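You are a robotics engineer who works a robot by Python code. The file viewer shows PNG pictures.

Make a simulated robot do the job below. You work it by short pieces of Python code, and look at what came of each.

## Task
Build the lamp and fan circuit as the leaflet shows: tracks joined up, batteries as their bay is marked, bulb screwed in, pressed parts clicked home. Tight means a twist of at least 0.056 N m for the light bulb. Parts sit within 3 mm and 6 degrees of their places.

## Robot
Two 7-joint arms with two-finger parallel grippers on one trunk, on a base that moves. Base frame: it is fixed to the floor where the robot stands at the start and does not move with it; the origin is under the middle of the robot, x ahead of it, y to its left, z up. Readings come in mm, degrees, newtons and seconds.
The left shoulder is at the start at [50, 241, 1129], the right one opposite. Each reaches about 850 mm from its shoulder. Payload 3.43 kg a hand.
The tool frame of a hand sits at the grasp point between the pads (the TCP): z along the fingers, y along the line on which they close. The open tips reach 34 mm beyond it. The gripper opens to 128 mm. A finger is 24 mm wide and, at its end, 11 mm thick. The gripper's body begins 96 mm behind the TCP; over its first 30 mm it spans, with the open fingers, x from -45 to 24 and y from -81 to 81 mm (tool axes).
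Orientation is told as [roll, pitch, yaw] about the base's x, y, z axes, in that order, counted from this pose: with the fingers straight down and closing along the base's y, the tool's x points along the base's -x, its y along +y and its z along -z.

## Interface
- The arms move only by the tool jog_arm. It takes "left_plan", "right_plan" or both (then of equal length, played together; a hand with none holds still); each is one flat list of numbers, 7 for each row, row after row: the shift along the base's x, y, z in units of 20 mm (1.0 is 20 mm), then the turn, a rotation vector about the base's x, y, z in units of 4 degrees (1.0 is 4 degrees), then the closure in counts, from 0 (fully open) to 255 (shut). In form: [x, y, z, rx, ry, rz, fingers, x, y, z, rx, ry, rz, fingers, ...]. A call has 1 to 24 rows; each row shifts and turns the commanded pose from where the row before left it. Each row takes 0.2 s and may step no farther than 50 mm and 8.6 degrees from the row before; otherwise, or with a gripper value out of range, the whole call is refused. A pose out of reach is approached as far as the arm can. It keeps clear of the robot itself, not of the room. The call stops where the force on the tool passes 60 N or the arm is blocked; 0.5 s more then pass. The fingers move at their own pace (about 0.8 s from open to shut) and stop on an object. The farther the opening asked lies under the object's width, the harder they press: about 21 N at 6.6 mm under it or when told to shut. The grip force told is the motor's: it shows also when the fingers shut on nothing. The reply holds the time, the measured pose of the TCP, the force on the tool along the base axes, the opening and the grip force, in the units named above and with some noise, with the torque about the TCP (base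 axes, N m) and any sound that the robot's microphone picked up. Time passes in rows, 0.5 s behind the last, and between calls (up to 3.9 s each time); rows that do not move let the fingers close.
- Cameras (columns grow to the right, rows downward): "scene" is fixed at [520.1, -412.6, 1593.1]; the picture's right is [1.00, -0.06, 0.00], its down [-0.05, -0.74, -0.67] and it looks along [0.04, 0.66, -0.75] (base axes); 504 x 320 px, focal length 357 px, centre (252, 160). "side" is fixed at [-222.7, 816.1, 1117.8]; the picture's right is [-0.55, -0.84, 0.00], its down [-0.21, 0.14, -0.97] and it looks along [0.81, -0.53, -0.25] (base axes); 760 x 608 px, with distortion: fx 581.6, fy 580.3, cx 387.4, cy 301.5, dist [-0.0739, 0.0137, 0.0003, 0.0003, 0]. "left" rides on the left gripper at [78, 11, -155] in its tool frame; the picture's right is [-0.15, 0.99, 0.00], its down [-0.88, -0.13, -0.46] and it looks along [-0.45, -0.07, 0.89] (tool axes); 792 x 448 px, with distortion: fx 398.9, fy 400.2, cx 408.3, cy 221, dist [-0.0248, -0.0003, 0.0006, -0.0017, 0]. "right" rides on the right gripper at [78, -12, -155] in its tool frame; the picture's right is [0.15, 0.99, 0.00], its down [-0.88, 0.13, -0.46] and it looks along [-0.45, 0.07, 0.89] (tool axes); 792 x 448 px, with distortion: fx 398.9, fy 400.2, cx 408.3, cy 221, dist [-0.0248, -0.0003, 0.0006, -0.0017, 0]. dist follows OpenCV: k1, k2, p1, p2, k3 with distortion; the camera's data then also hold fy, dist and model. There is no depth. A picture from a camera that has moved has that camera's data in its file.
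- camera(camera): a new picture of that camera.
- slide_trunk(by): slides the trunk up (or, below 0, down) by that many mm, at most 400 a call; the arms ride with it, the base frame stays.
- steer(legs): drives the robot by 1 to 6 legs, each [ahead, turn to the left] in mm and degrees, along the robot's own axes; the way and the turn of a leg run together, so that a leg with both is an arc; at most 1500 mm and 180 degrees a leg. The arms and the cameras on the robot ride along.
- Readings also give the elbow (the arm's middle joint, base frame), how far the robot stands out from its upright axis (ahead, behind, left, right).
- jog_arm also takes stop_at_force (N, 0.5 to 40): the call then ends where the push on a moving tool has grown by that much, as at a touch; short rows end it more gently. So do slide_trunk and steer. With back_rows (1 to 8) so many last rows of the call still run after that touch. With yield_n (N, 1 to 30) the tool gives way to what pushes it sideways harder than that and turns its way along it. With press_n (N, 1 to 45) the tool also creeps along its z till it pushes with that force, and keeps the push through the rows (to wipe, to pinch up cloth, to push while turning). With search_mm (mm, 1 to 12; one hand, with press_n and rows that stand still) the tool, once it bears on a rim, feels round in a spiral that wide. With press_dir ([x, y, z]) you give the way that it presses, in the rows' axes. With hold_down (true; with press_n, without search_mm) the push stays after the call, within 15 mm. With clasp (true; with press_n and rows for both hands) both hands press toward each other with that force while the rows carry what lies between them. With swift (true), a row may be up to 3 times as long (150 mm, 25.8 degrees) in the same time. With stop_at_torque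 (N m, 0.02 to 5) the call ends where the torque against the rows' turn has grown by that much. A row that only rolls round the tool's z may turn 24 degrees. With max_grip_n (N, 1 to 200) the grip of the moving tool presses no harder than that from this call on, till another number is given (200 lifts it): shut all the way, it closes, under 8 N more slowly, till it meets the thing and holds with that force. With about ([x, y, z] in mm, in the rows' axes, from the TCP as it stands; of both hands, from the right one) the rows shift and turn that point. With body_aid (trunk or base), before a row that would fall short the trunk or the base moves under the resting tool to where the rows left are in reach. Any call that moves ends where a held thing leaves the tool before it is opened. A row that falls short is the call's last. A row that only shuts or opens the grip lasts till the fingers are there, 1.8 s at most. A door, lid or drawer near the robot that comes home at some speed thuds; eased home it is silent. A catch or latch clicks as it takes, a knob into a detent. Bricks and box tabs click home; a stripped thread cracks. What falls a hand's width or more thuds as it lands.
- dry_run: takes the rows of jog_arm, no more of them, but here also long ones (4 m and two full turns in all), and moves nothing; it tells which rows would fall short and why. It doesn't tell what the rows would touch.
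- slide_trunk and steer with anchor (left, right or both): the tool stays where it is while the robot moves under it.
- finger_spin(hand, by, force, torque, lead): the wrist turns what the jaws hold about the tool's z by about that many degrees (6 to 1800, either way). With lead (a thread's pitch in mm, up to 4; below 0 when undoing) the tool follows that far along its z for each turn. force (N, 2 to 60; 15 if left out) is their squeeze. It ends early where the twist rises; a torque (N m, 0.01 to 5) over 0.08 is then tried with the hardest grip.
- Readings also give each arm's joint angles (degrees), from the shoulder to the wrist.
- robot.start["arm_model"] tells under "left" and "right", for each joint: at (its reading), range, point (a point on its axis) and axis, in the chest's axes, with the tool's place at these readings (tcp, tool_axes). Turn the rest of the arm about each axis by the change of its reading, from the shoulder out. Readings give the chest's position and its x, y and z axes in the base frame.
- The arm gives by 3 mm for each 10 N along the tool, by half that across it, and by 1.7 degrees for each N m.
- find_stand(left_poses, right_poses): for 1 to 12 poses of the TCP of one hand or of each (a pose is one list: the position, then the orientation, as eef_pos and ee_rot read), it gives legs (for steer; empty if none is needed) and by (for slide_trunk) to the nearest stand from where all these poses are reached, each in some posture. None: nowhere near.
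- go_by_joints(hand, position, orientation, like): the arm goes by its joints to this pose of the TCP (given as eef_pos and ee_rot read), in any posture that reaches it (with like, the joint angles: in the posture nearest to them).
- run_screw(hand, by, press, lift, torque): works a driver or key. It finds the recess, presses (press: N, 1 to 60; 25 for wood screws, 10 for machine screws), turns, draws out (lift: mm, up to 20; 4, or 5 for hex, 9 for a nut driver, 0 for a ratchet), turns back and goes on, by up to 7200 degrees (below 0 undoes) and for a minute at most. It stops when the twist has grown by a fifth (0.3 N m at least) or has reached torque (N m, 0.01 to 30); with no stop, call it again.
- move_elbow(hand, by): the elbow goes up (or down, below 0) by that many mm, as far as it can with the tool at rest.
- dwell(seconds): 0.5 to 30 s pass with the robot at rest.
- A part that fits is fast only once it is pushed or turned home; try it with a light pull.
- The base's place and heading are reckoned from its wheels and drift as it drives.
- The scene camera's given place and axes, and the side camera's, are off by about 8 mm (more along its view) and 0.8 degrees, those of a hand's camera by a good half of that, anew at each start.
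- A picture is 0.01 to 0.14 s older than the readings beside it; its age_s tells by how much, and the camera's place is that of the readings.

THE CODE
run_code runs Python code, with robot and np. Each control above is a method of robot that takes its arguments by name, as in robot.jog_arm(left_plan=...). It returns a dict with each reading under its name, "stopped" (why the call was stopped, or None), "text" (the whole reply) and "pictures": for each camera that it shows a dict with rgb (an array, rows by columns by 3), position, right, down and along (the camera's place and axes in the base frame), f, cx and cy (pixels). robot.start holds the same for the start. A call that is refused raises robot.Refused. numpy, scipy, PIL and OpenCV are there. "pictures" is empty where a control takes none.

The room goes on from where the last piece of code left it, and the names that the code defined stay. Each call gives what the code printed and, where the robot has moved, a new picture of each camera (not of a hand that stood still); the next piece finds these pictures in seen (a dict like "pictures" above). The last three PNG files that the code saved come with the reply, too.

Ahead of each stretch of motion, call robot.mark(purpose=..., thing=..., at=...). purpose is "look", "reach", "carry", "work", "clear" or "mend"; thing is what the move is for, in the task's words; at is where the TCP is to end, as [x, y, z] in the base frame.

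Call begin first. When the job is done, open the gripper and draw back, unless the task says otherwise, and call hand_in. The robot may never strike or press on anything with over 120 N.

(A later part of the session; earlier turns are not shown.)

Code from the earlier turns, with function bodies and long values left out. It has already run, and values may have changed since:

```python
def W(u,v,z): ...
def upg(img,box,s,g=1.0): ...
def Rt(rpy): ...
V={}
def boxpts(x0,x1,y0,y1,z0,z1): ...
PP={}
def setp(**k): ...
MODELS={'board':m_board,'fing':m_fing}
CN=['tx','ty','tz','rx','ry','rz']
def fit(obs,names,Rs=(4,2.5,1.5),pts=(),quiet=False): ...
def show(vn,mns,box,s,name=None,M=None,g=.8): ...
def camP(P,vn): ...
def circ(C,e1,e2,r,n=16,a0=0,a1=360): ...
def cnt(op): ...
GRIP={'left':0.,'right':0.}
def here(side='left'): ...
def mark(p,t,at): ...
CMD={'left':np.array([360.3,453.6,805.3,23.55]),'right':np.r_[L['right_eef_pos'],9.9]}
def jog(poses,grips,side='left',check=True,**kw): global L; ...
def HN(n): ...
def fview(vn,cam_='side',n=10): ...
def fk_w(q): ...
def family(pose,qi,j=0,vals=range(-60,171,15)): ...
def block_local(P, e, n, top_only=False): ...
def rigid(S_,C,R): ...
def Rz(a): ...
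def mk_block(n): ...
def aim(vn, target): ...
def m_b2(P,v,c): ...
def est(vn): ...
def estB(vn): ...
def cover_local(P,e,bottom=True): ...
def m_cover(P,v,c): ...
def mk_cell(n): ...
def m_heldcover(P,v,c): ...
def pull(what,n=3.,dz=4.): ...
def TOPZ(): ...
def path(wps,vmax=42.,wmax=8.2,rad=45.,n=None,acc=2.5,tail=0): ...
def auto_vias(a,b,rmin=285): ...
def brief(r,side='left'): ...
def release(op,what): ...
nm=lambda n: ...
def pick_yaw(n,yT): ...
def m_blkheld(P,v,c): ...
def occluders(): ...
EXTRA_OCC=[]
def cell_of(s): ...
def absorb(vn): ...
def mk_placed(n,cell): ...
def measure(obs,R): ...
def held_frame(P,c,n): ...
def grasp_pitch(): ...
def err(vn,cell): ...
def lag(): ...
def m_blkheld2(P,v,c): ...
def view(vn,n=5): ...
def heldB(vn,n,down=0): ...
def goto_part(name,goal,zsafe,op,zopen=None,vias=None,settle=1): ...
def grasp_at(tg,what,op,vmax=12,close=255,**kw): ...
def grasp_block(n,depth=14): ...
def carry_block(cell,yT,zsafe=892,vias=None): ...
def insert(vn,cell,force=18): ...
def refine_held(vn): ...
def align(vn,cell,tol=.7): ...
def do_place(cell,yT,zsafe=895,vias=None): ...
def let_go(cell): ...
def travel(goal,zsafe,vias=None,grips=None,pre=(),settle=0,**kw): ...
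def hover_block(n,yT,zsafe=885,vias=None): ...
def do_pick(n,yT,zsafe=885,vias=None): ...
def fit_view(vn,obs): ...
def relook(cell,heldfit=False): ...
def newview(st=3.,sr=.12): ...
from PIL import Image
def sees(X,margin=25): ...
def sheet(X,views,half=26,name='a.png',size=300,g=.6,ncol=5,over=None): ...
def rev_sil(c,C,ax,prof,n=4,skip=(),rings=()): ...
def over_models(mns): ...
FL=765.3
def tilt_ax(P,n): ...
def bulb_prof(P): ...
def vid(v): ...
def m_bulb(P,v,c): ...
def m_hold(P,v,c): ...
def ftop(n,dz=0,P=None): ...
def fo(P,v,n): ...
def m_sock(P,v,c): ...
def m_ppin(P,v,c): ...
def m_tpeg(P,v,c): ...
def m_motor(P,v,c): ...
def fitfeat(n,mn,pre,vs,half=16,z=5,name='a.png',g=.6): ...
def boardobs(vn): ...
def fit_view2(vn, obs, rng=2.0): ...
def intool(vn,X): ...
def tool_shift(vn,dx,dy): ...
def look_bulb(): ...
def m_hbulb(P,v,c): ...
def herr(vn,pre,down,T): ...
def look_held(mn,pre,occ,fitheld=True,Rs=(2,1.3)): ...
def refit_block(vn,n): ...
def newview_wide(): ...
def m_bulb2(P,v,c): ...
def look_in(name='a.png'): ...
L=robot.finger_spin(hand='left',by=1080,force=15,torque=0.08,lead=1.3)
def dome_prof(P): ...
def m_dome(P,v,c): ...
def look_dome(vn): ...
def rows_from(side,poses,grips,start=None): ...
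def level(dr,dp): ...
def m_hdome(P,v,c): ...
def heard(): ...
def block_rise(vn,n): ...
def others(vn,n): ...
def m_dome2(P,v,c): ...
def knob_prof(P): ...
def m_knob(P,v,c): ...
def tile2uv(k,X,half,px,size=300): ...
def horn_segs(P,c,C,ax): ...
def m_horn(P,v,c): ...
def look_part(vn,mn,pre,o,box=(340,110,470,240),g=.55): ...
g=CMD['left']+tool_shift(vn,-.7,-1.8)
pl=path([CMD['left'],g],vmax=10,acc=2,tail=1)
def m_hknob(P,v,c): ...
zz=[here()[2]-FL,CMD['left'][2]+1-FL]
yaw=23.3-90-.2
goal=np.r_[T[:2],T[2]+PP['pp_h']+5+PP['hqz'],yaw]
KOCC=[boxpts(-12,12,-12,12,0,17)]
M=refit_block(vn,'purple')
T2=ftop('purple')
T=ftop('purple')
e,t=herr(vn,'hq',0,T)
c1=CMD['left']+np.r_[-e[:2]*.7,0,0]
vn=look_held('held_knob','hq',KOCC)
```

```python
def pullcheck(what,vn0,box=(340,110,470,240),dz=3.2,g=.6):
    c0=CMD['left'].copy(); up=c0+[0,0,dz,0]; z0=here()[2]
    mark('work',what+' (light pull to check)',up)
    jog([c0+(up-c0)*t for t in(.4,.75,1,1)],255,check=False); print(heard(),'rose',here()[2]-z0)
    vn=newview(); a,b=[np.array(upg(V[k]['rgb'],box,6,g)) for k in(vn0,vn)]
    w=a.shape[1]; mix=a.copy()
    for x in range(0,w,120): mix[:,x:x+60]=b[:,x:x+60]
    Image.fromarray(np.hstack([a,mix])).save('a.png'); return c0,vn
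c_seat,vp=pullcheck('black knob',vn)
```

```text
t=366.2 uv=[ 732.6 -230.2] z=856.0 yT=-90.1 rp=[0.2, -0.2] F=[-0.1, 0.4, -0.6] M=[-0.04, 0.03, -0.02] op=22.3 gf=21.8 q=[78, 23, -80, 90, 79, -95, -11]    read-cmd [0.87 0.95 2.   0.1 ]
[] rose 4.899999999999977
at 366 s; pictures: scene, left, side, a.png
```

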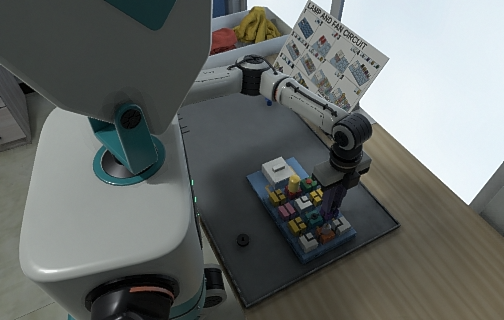

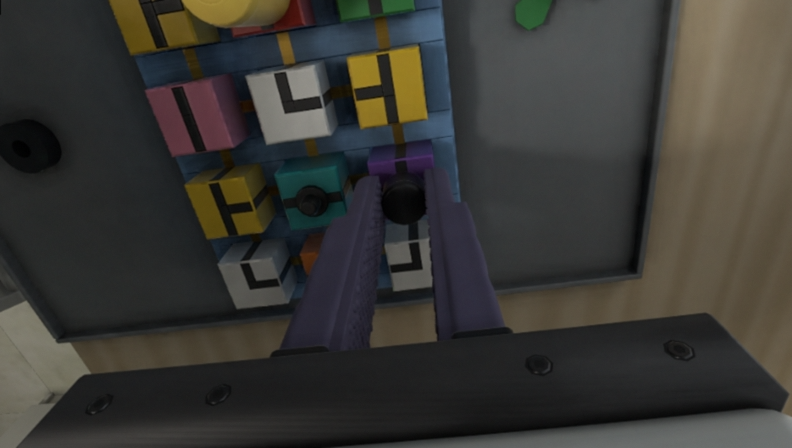

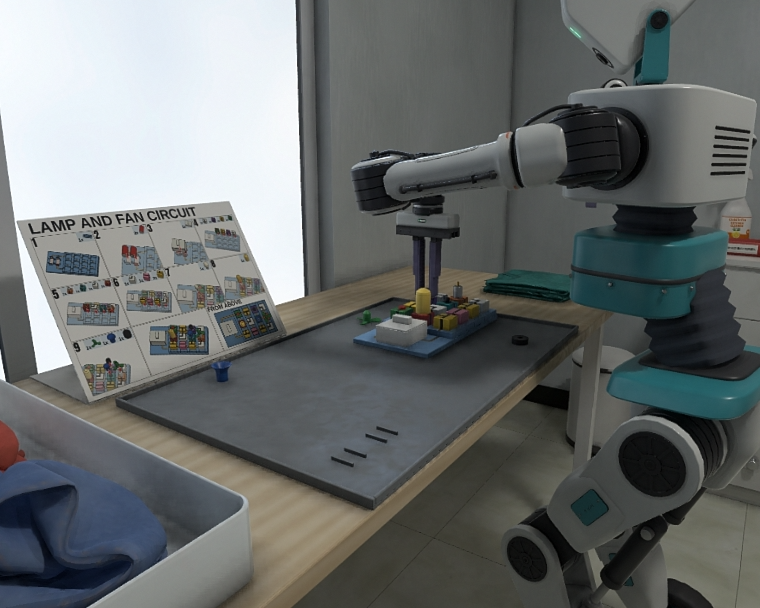

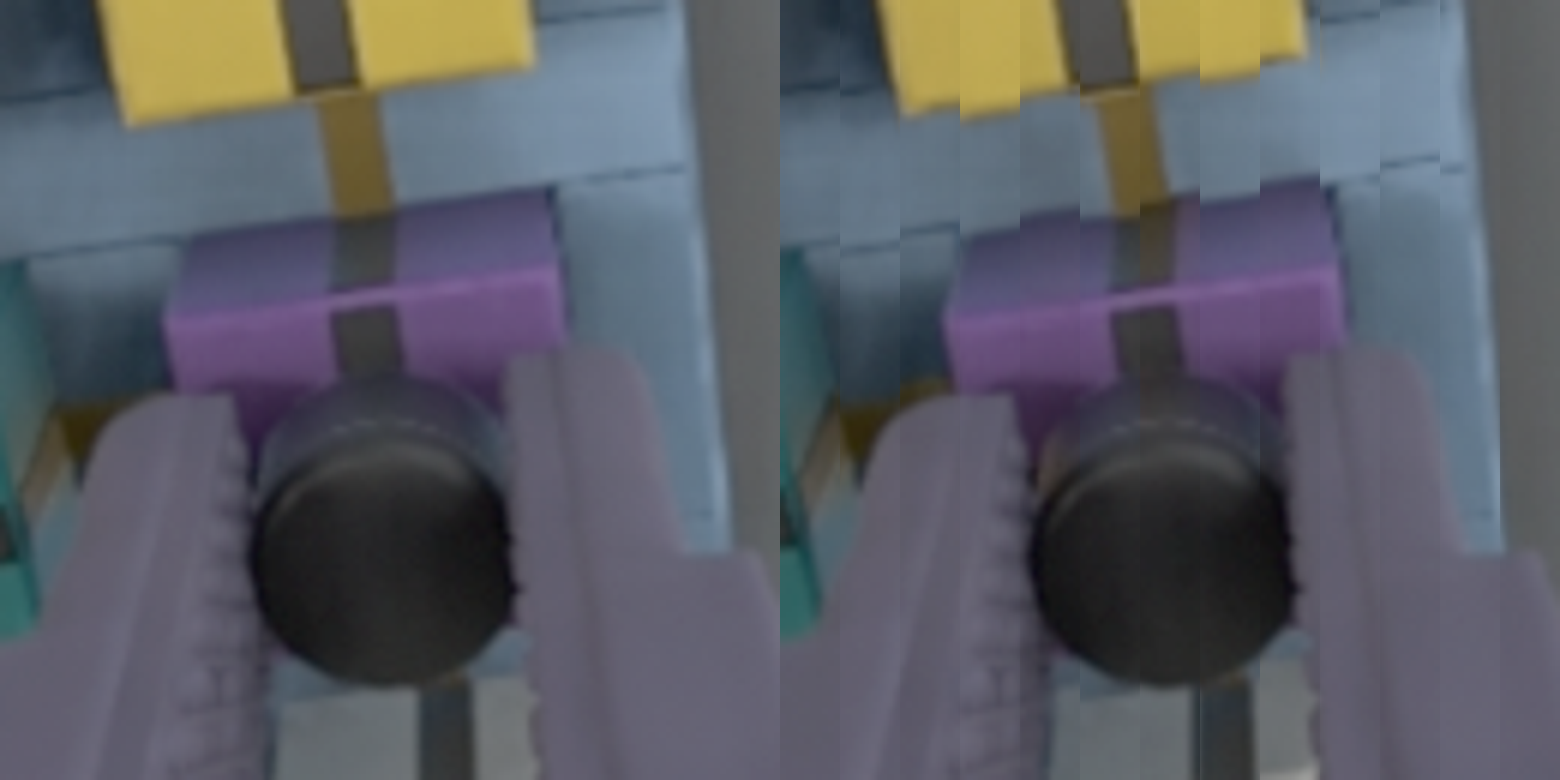

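```python
def setback(what,c_seat,op,dz=-1.8):
    c1=c_seat+[0,0,dz,0]; mark('clear',what+' (set back and let go)',c1)
    jog([CMD['left']+(c1-CMD['left'])*.6,c1,c1,c1],[255,255,255,cnt(op)],check=False); print(heard())
setback('black knob',c_seat,32)
EXTRA_OCC.append(boxpts(39,61,-36,-14,22,42))
vn=newview(); upg(V[vn]['rgb'],(340,110,470,240),6,.6).save('b.png')
goal=np.array([PP['hn_x'],PP['hn_y'],833,23.3-25])
mark('reach','blue horn',goal)
g0=GRIP['left']; st={'up':False}
def gr(p):
    st['up']|=p[2]>875
    return cnt(46) if st['up'] else g0
travel(goal,(890,872),vias=[W(760,-110,902)],grips=gr,settle=3)
vn=newview(1.,.1); PP[vn+'tz']=.6*(here()-CMD['left'])[2]; V[vn]['occ']=[]
X=look_part(vn,'horn','hn','h')
```

```text
t=367.4 uv=[ 732.6 -230. ] z=850.7 yT=-90.1 rp=[-0.1, 0.1] F=[-0.7, 0.2, 0.5] M=[0.0, 0.01, 0.0] op=31.8 gf=0.1 q=[78, 23, -81, 90, 79, -94, -12]    read-cmd [0.77 1.05 1.7  0.1 ]
[]
t=371.5 uv=[827.9 258.5] z=834.9 yT=-25.0 rp=[0.0, -0.1] F=[0.7, -0.9, 0.0] M=[-0.01, 0.0, 0.02] op=46.0 gf=0.1 q=[71, 71, -73, 65, 85, -86, -18]    read-cmd [ 0.14  0.15  1.9  -0.  ]
hL142x=0.23(0.17) hL142y=-1.34(0.17)
L142/horn:n40,m0.68
L142 in tool [-0.15 -1.33 68.9 ]
at 372 s; pictures: scene, left, side, b.png, a.png
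```

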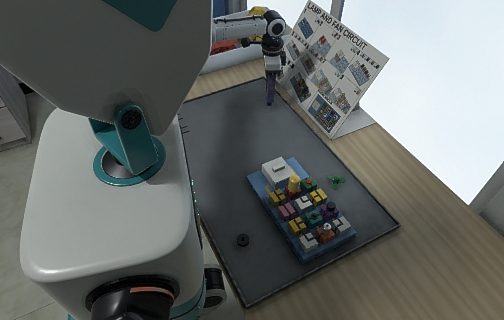

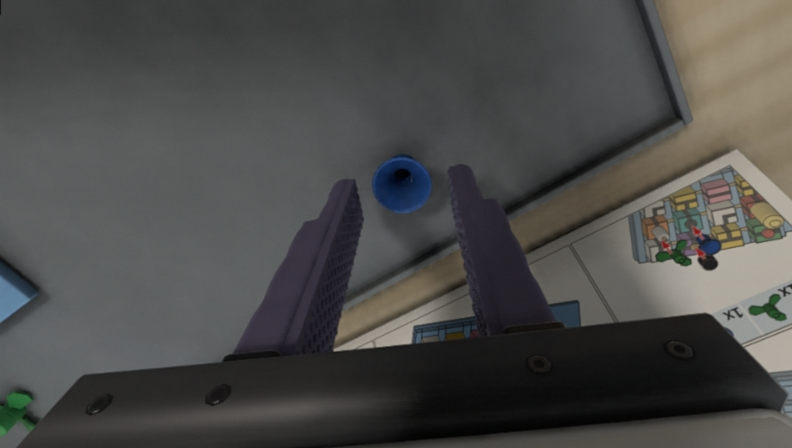

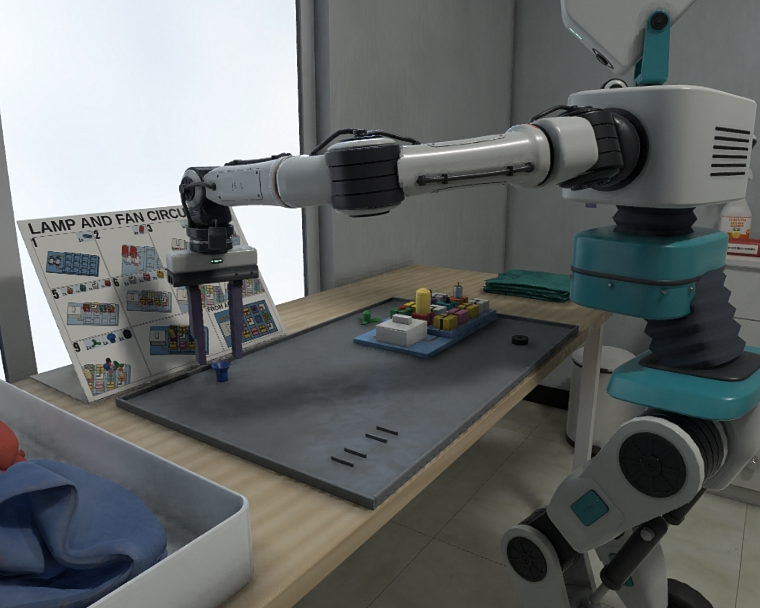

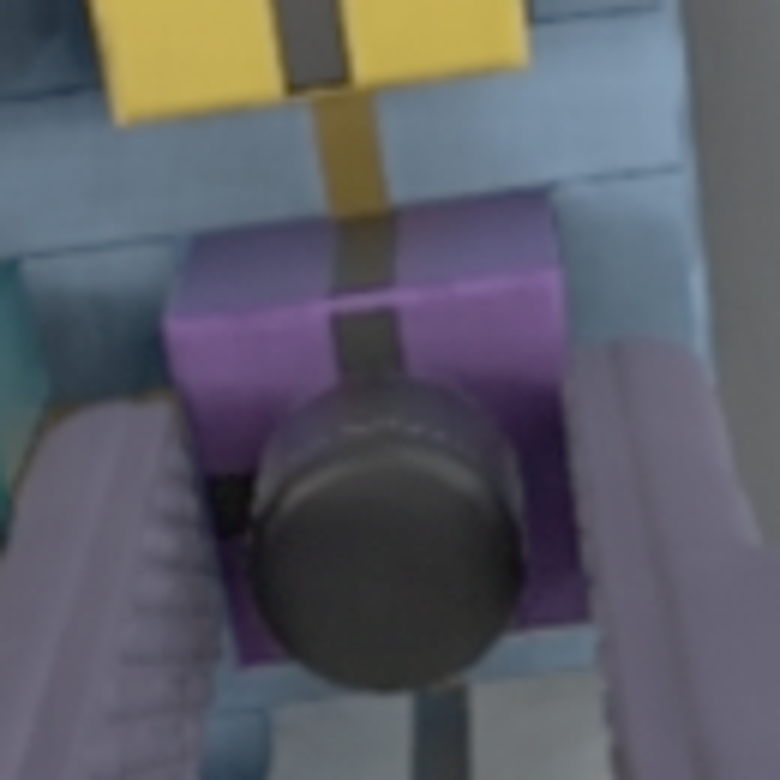

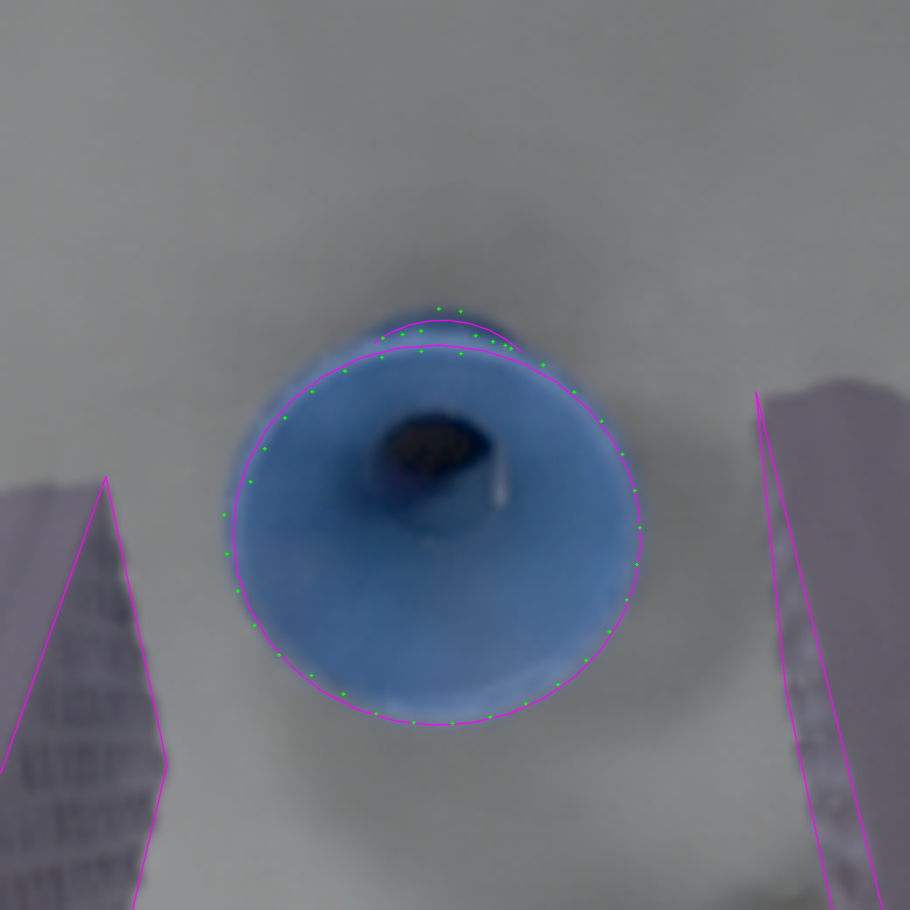

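```python
def chroma(vn,kind):
    k=vn+kind; v=dict(V[vn]); f=np.asarray(v['f32'],np.float32); s=f.sum(2)+30
    ch={'b':(f[...,2]-f[...,0]),'g':(f[...,1]-.5*(f[...,0]+f[...,2]))}[kind]/s*500
    v['f32']=np.repeat(ch[...,None],3,2).astype(np.float32); v['link']=V[vn].get('link',vn); v['occ']=[]; V[k]=v; return k
vs=[chroma(k,'b') for k in ['L1','L17','L18','L88','L89','L95','L96',vn]]
for k in vs: setp(**{'h'+k+'x':(0,1.2),'h'+k+'y':(0,1.2)})
offs=['h'+k+s for k in vs for s in 'xy']; obs=[(k,'horn') for k in vs]
M=fit(obs,[k for k in PP if k.startswith('hn_') and k!='hn_h1']+offs,Rs=(3,2,1.5))
kb=vs[-1]; X=np.array([PP['hn_x']+PP['h'+kb+'x'],PP['hn_y']+PP['h'+kb+'y'],PP['hn_z']]); print(intool(vn,X))
show(kb,['horn'],(350,130,460,230),8,'a.png',M,.55)
upg(V[vn]['rgb'],(610,150,792,345),6,.9).rotate(180).save('b.png')
```

```text
hn_x=657.94(0.48) hn_y=564.68(0.43) hn_z=765.30(0.37) hn_r=8.95(0.11) hn_R=15.99(0.05) hn_h=25.33(0.20) hL1bx=-0.30(0.48) hL1by=-0.04(0.51) hL17bx=-0.87(0.44) hL17by=-1.47(0.46) hL18bx=0.25(0.43) hL18by=0.16(0.46) hL88bx=-0.02(0.46) hL88by=-0.32(0.45) hL89bx=-0.19(0.48) hL89by=0.67(0.45) hL95bx=0.82(0.44) hL95by=1.29(0.44) hL96bx=0.90(0.43) hL96by=1.13(0.44) hL142bx=-0.61(0.45) hL142by=-1.28(0.45)
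L1b/horn:n52,m0.25 L17b/horn:n52,m0.18 L18b/horn:n59,m0.21 L88b/horn:n52,m0.16 L89b/horn:n54,m0.21 L95b/horn:n40,m0.25 L96b/horn:n62,m0.30 L142b/horn:n34,m0.21
[ 0.7  -1.37 68.84]
at 372 s; pictures: a.png, b.png
```

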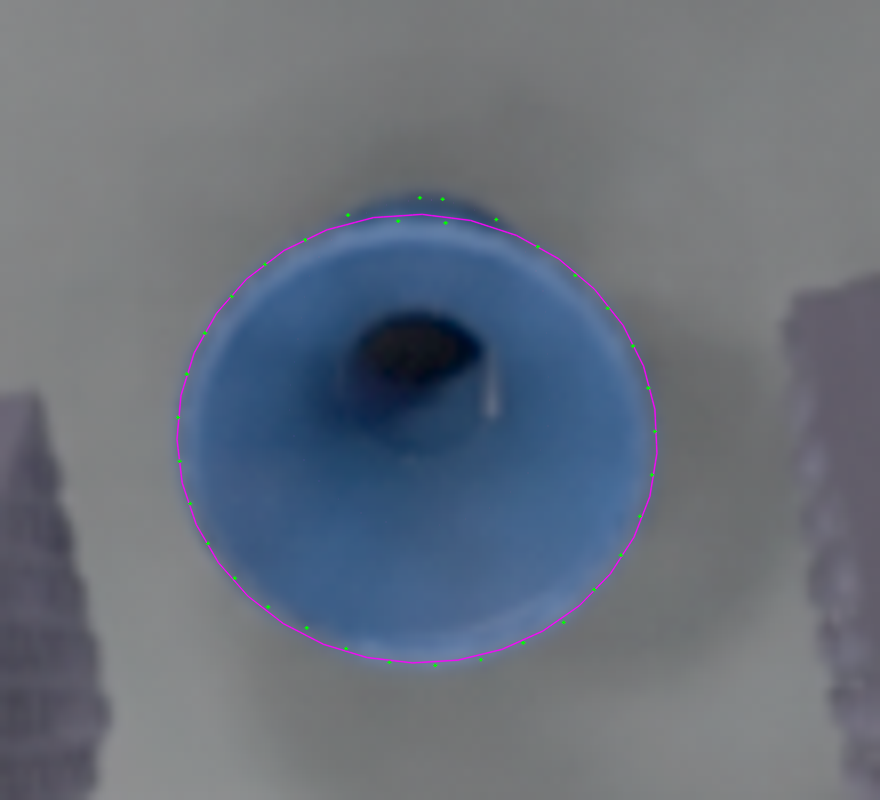

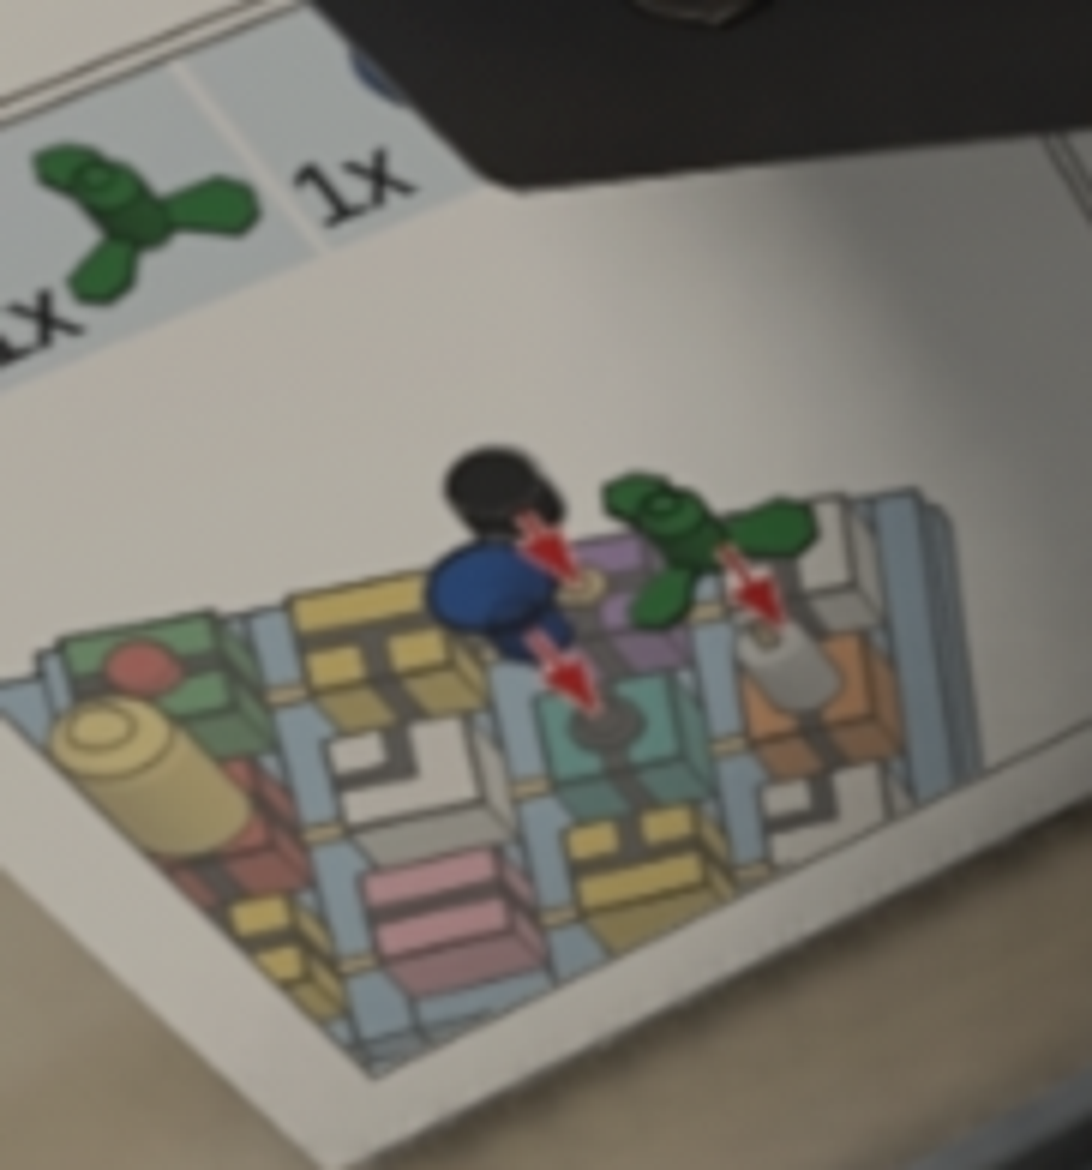

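```python
g=CMD['left']+tool_shift(vn,.5,-1.3); g[2]=811.8
mark('reach','blue horn',g)
pl=path([CMD['left'],g],vmax=10,acc=2,tail=1); jog(np.vstack([pl,g]),[cnt(46)]*len(pl)+[255],max_grip_n=16)
vn=newview(1.,.1); V[vn]['occ']=[]; vh=vn
def m_hhorn(P,v,c):
    C,R=held_frame(P,c,'hr'); ax=R[:,2]; B=C-ax*P['hn_h']     # origin: the rim's centre
    S1=rev_sil(c,B,ax,[(P['hn_r'],0),(P['hn_r'],P['hn_h1'])],n=8,skip=[('v',1),('e',0)])
    m=S1.mean(1); d=m-c['position']; t=((C-c['position'])@ax)/(d@ax); hid=np.linalg.norm(c['position']+d*t[:,None]-C,axis=1)<P['hn_R']+.4
    S1[hid,1]=S1[hid,0]+1e-4
    S2=circ(C,R[:,0],R[:,1],P['hn_R'],40); p,Rt_=c['tool']; q=(S2.mean(1)-C)@Rt_; bad=(abs(q[:,1])>13.5)|((q[:,0]>0)&(abs(q[:,1])<6.5)); S2[bad,1]=S2[bad,0]+1e-4
    return np.vstack([S1,S2])
m_hhorn.trim=.1; MODELS['held_horn']=m_hhorn
zz=np.array([here()[2],CMD['left'][2]+1])-FL-PP['hn_h']; print(zz)
setp(hrx=(0,1.5),hry=(0,.3),hrz=(np.mean(zz),.8),hrrx=(0,1.),hrry=(0,2.),hrrz=(0,.01))
kb=chroma(vn,'b'); M=fit([(kb,'held_horn')],HN('hr'),Rs=(4,2,1.3))
show(kb,['held_horn','fing'],(340,130,470,260),7,'a.png',M,.55);
fview('S37','side'); upg(V['S37']['rgb'],(185,340,260,395),13,.6).save('b.png')
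```

```text
t=373.9 uv=[827.8 257.1] z=812.7 yT=-25.0 rp=[0.0, -0.1] F=[0.1, 0.7, -0.6] M=[-0.02, -0.01, 0.01] op=28.6 gf=14.8 q=[68, 70, -74, 65, 85, -83, -18]    read-cmd [ 1.18  0.13  0.9  -0.  ]
[22.07 22.17]
hrx=0.76(0.33) hry=0.06(0.18) hrz=22.01(0.65) hrrx=0.19(0.64) hrry=0.90(0.62) hrrz=0.00(0.01)
L143b/held_horn:n28,m0.14
at 374 s; pictures: scene, left, side, a.png, b.png
```

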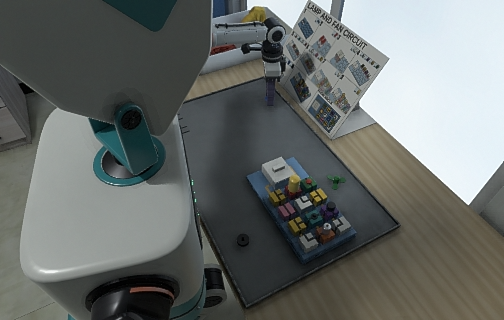

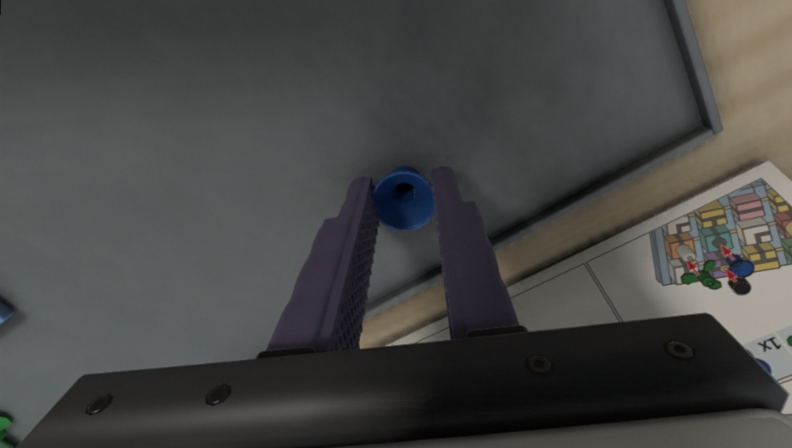

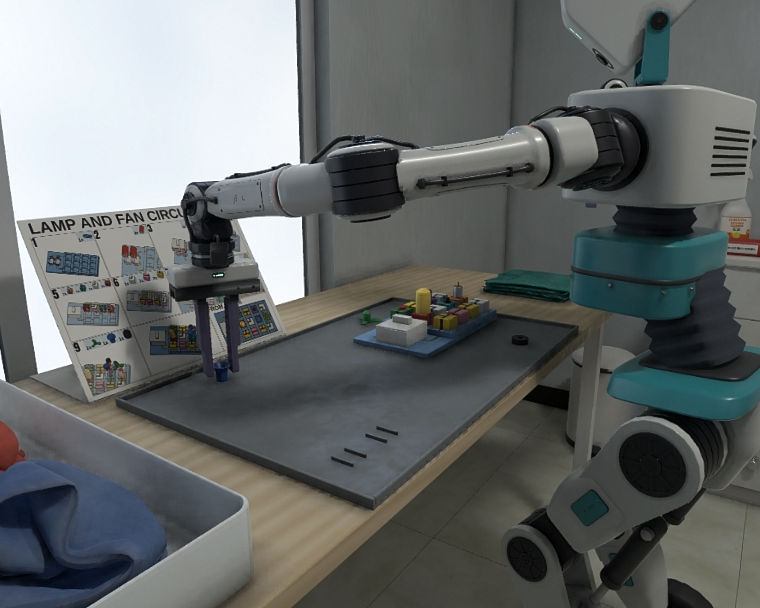

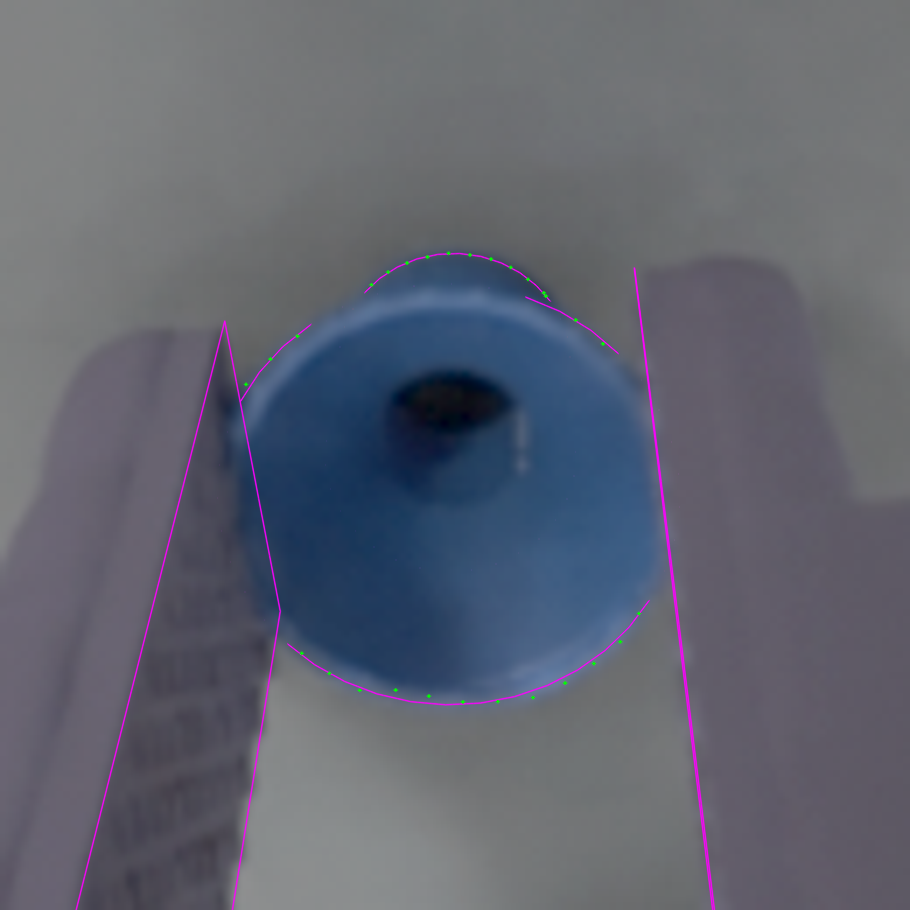

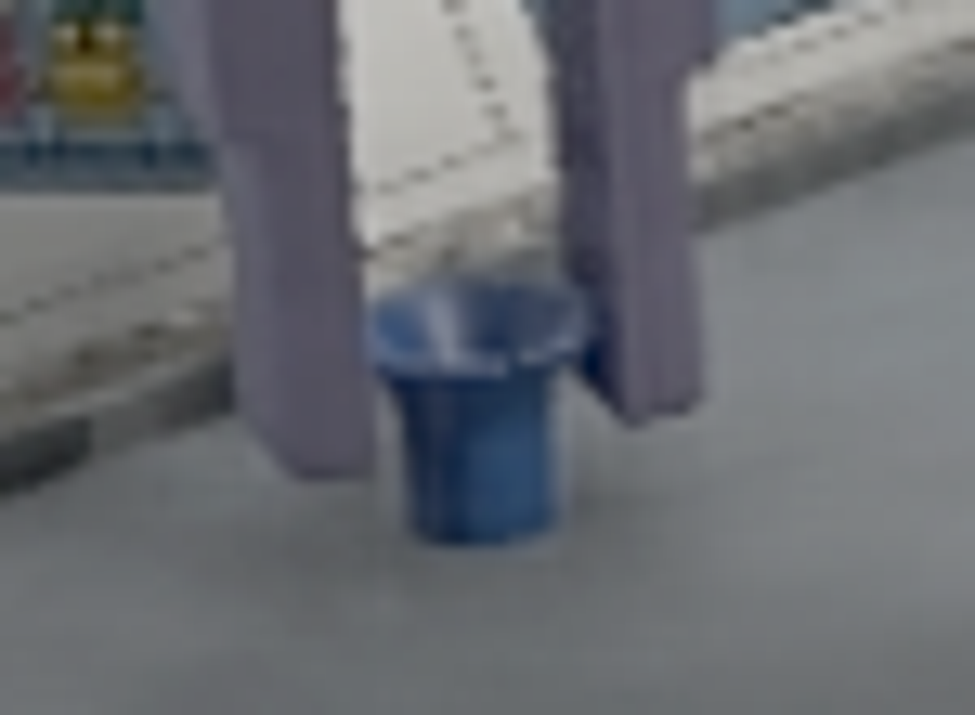

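```python
c0=CMD['left'].copy(); mark('carry','blue horn',c0+[0,0,22,0])
jog([c0+[0,0,z,0] for z in(3,9,16,20,22)],255); print(heard())
vn=newview(1.,.1); V[vn]['occ']=[]
kb=chroma(vn,'b'); M=fit([(kb,'held_horn')],HN('hr'),Rs=(4,2,1.3))
show(kb,['held_horn','fing'],(340,130,470,260),7,'a.png',M,.55);
fview('S38','side'); upg(V['S38']['rgb'],(185,330,260,395),13,.6).save('b.png')
```

```text
t=375.3 uv=[827.7 257.5] z=833.8 yT=-25.0 rp=[0.0, -0.1] F=[0.0, 0.5, -0.9] M=[0.02, 0.0, 0.01] op=28.6 gf=14.2 q=[70, 71, -73, 66, 85, -86, -18]    read-cmd [ 0.88  0.43  0.   -0.  ]
[]
hrx=0.51(0.32) hry=0.10(0.18) hrz=22.34(0.64) hrrx=0.17(0.64) hrry=1.05(0.61) hrrz=-0.00(0.01)
L144b/held_horn:n28,m0.14
at 375 s; pictures: scene, left, side, a.png, b.png
```

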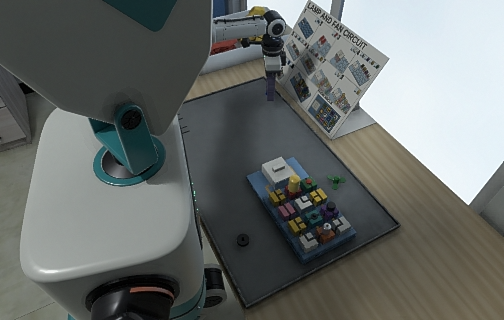

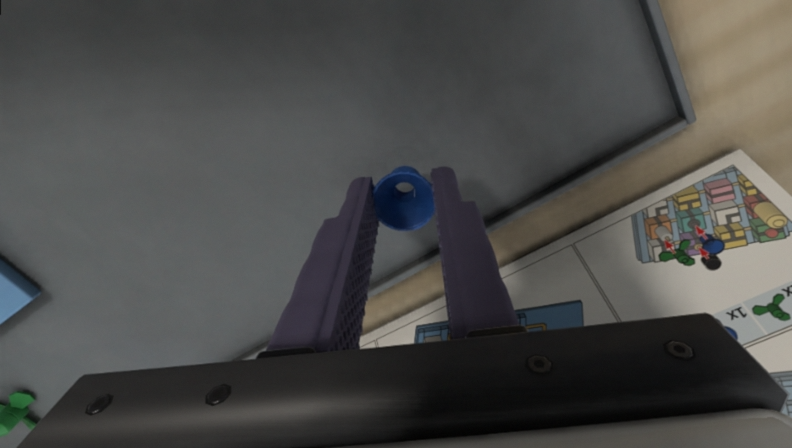

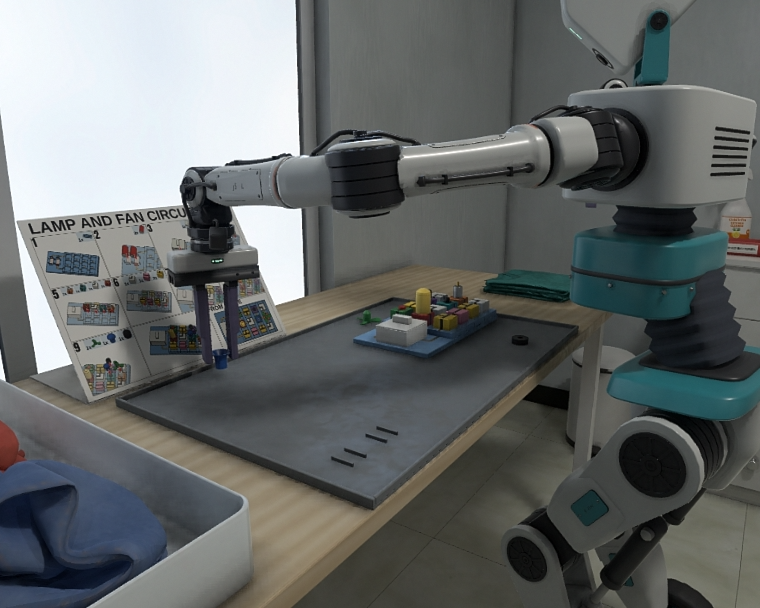

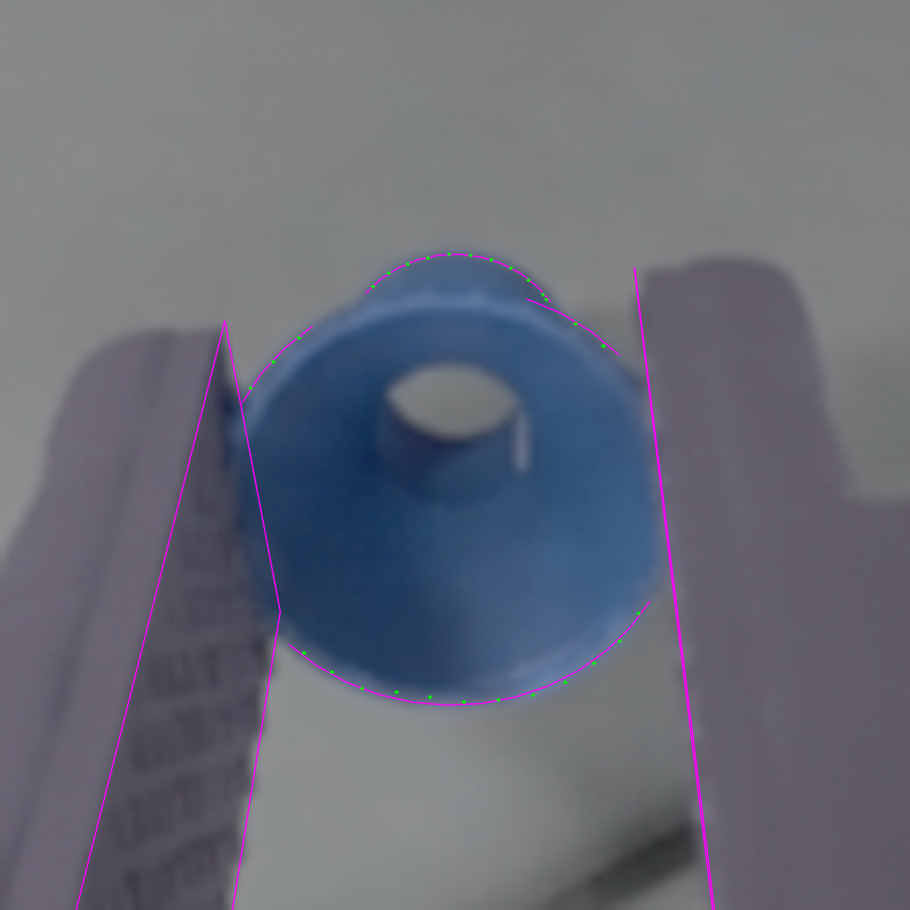

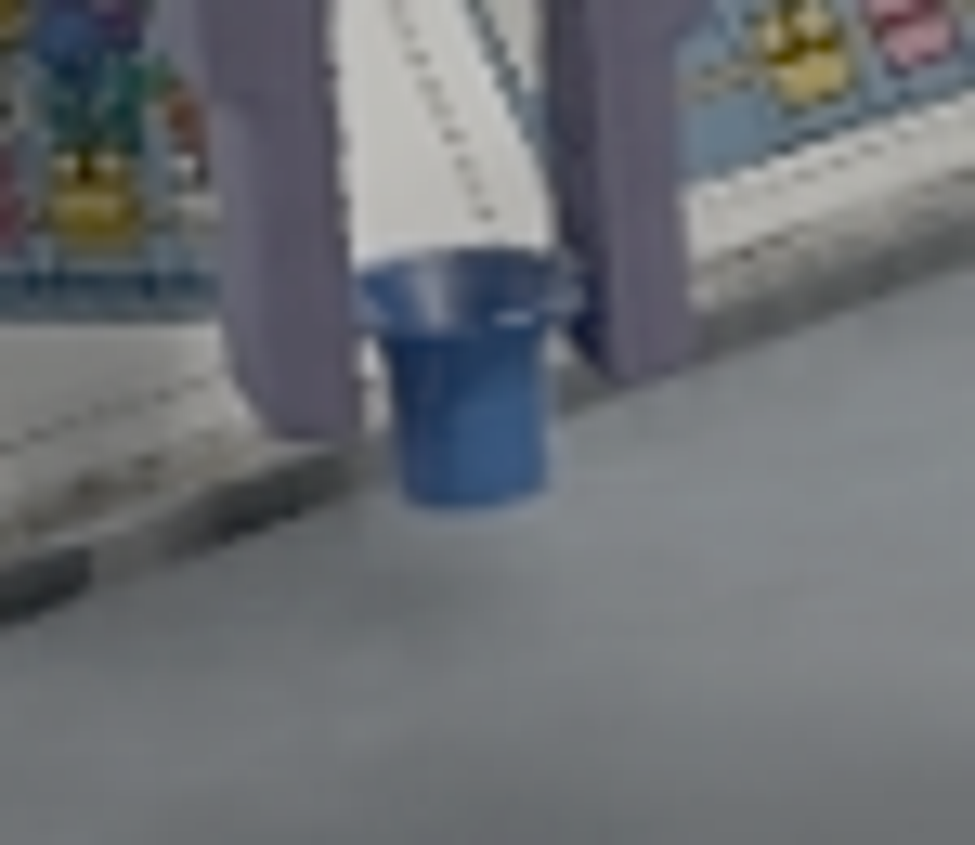

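```python
HP='hr'; T=ftop('teal'); yaw=23.3-90-.2
goal=np.r_[T[:2],T[2]+PP['tp_h']+5+PP['hrz']+PP['hn_h'],yaw]; goal[:2]-=(Rt([0,0,yaw])@[PP['hrx']+.4,0,0])[:2]; goal[:2]+=[.3,-.9]; goal[2]-=.8
mark('carry','blue horn',goal); travel(goal,(885,906),vias=[W(742,-110,920)],settle=5,vmax=40)
print(heard())
ROCC=[boxpts(-17,17,-17,17,-8,0),boxpts(-10,10,-10,10,-26,0)]
def look_horn():
    vn=newview(); V[vn]['occ']=[]; kb=chroma(vn,'b'); M=fit([(kb,'held_horn')],HN('hr')[:5],Rs=(2,1.3),quiet=True); print('  held',np.round([PP[k] for k in HN('hr')],2))
    C,R=held_frame(PP,camP(PP,vn),'hr'); V[vn]['occ']=occluders()+[o@R.T+C for o in ROCC]
    fit_view2(vn,boardobs(vn)); print(herr(vn,'hr',PP['hn_h'],T))
    show(vn,['held_horn','p_teal'],(340,110,470,240),7,'b.png',None,.6); return vn
vn=look_horn()
```

```text
t=380.2 uv=[ 682.9 -233.3] z=873.0 yT=-90.1 rp=[-0.2, -0.1] F=[0.0, -0.3, 0.1] M=[-0.03, -0.03, 0.0] op=28.3 gf=13.7 q=[78, 24, -79, 100, 81, -98, -2]    read-cmd [ 2.14 -0.56 -0.91  0.1 ]
[]
  held [ 0.88 -0.09 22.12  0.31  0.82 -0.  ]
  view L145 [ 1.71  0.76 -0.76  0.06  0.04  0.05] n 647 med 0.24
(array([ 1.77,  0.09, 14.51]), array([ 0.22, -0.76]))
at 380 s; pictures: scene, left, side, b.png
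```

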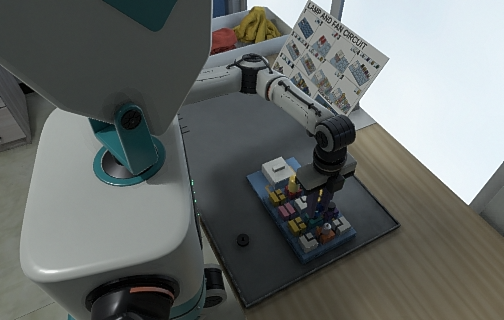

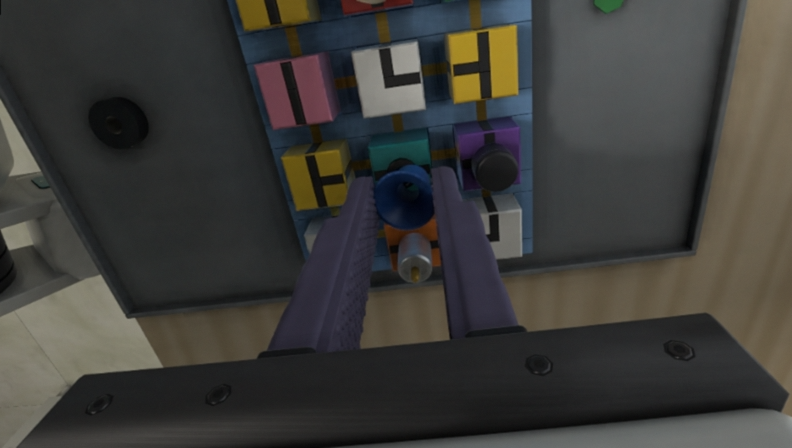

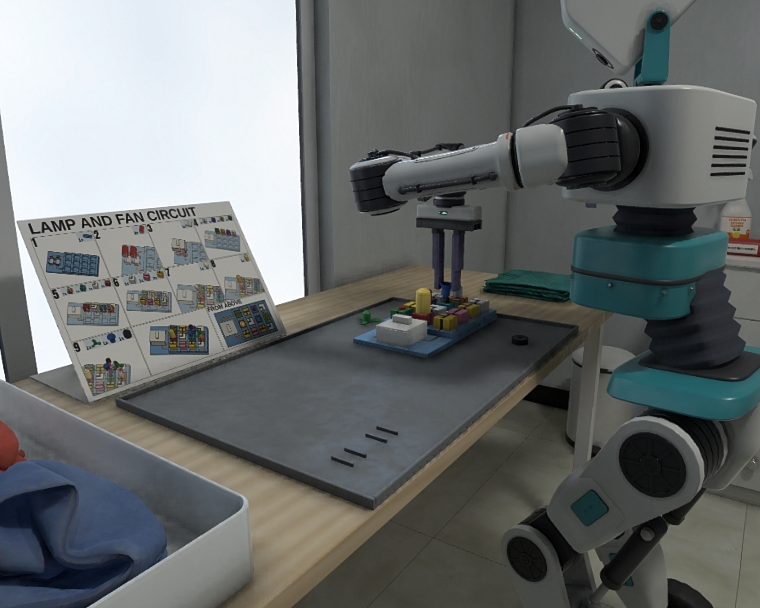

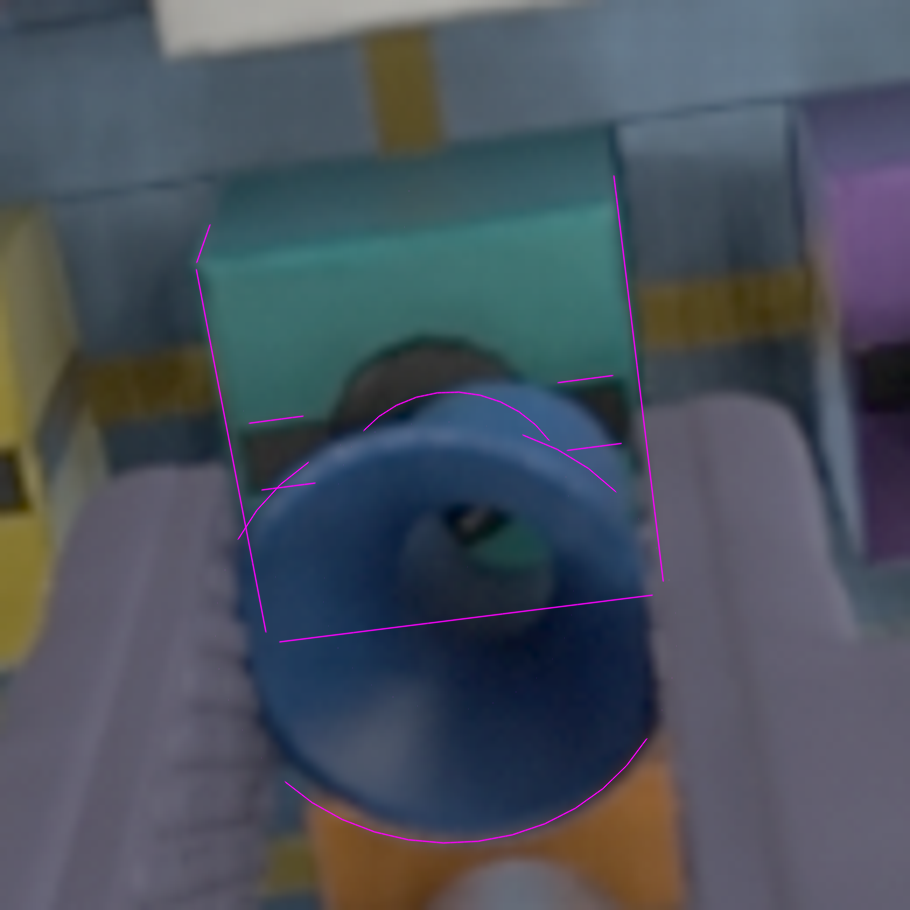

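```python
v_prev=vn
vn=newview(); V[vn]['occ']=[]
for s in CN: PP[vn+s]=PP[v_prev+s]
print(L['time_s'] if 'time_s' in L else '', robot.camera(camera='left')['text'][:300])
Image.fromarray(np.hstack([np.array(upg(V[k]['rgb'],(360,150,450,240),8.5,.5)) for k in(v_prev,vn)])).save('a.png')
fview('S39','side'); upg(V['S39']['rgb'],(420,262,480,322),15,.6).save('b.png')
fview('C39','scene'); upg(V['C39']['rgb'],(295,185,345,235),16,.6).save('c.png')
```

```text
380.2 taken
at 380 s; pictures: a.png, b.png, c.png
```

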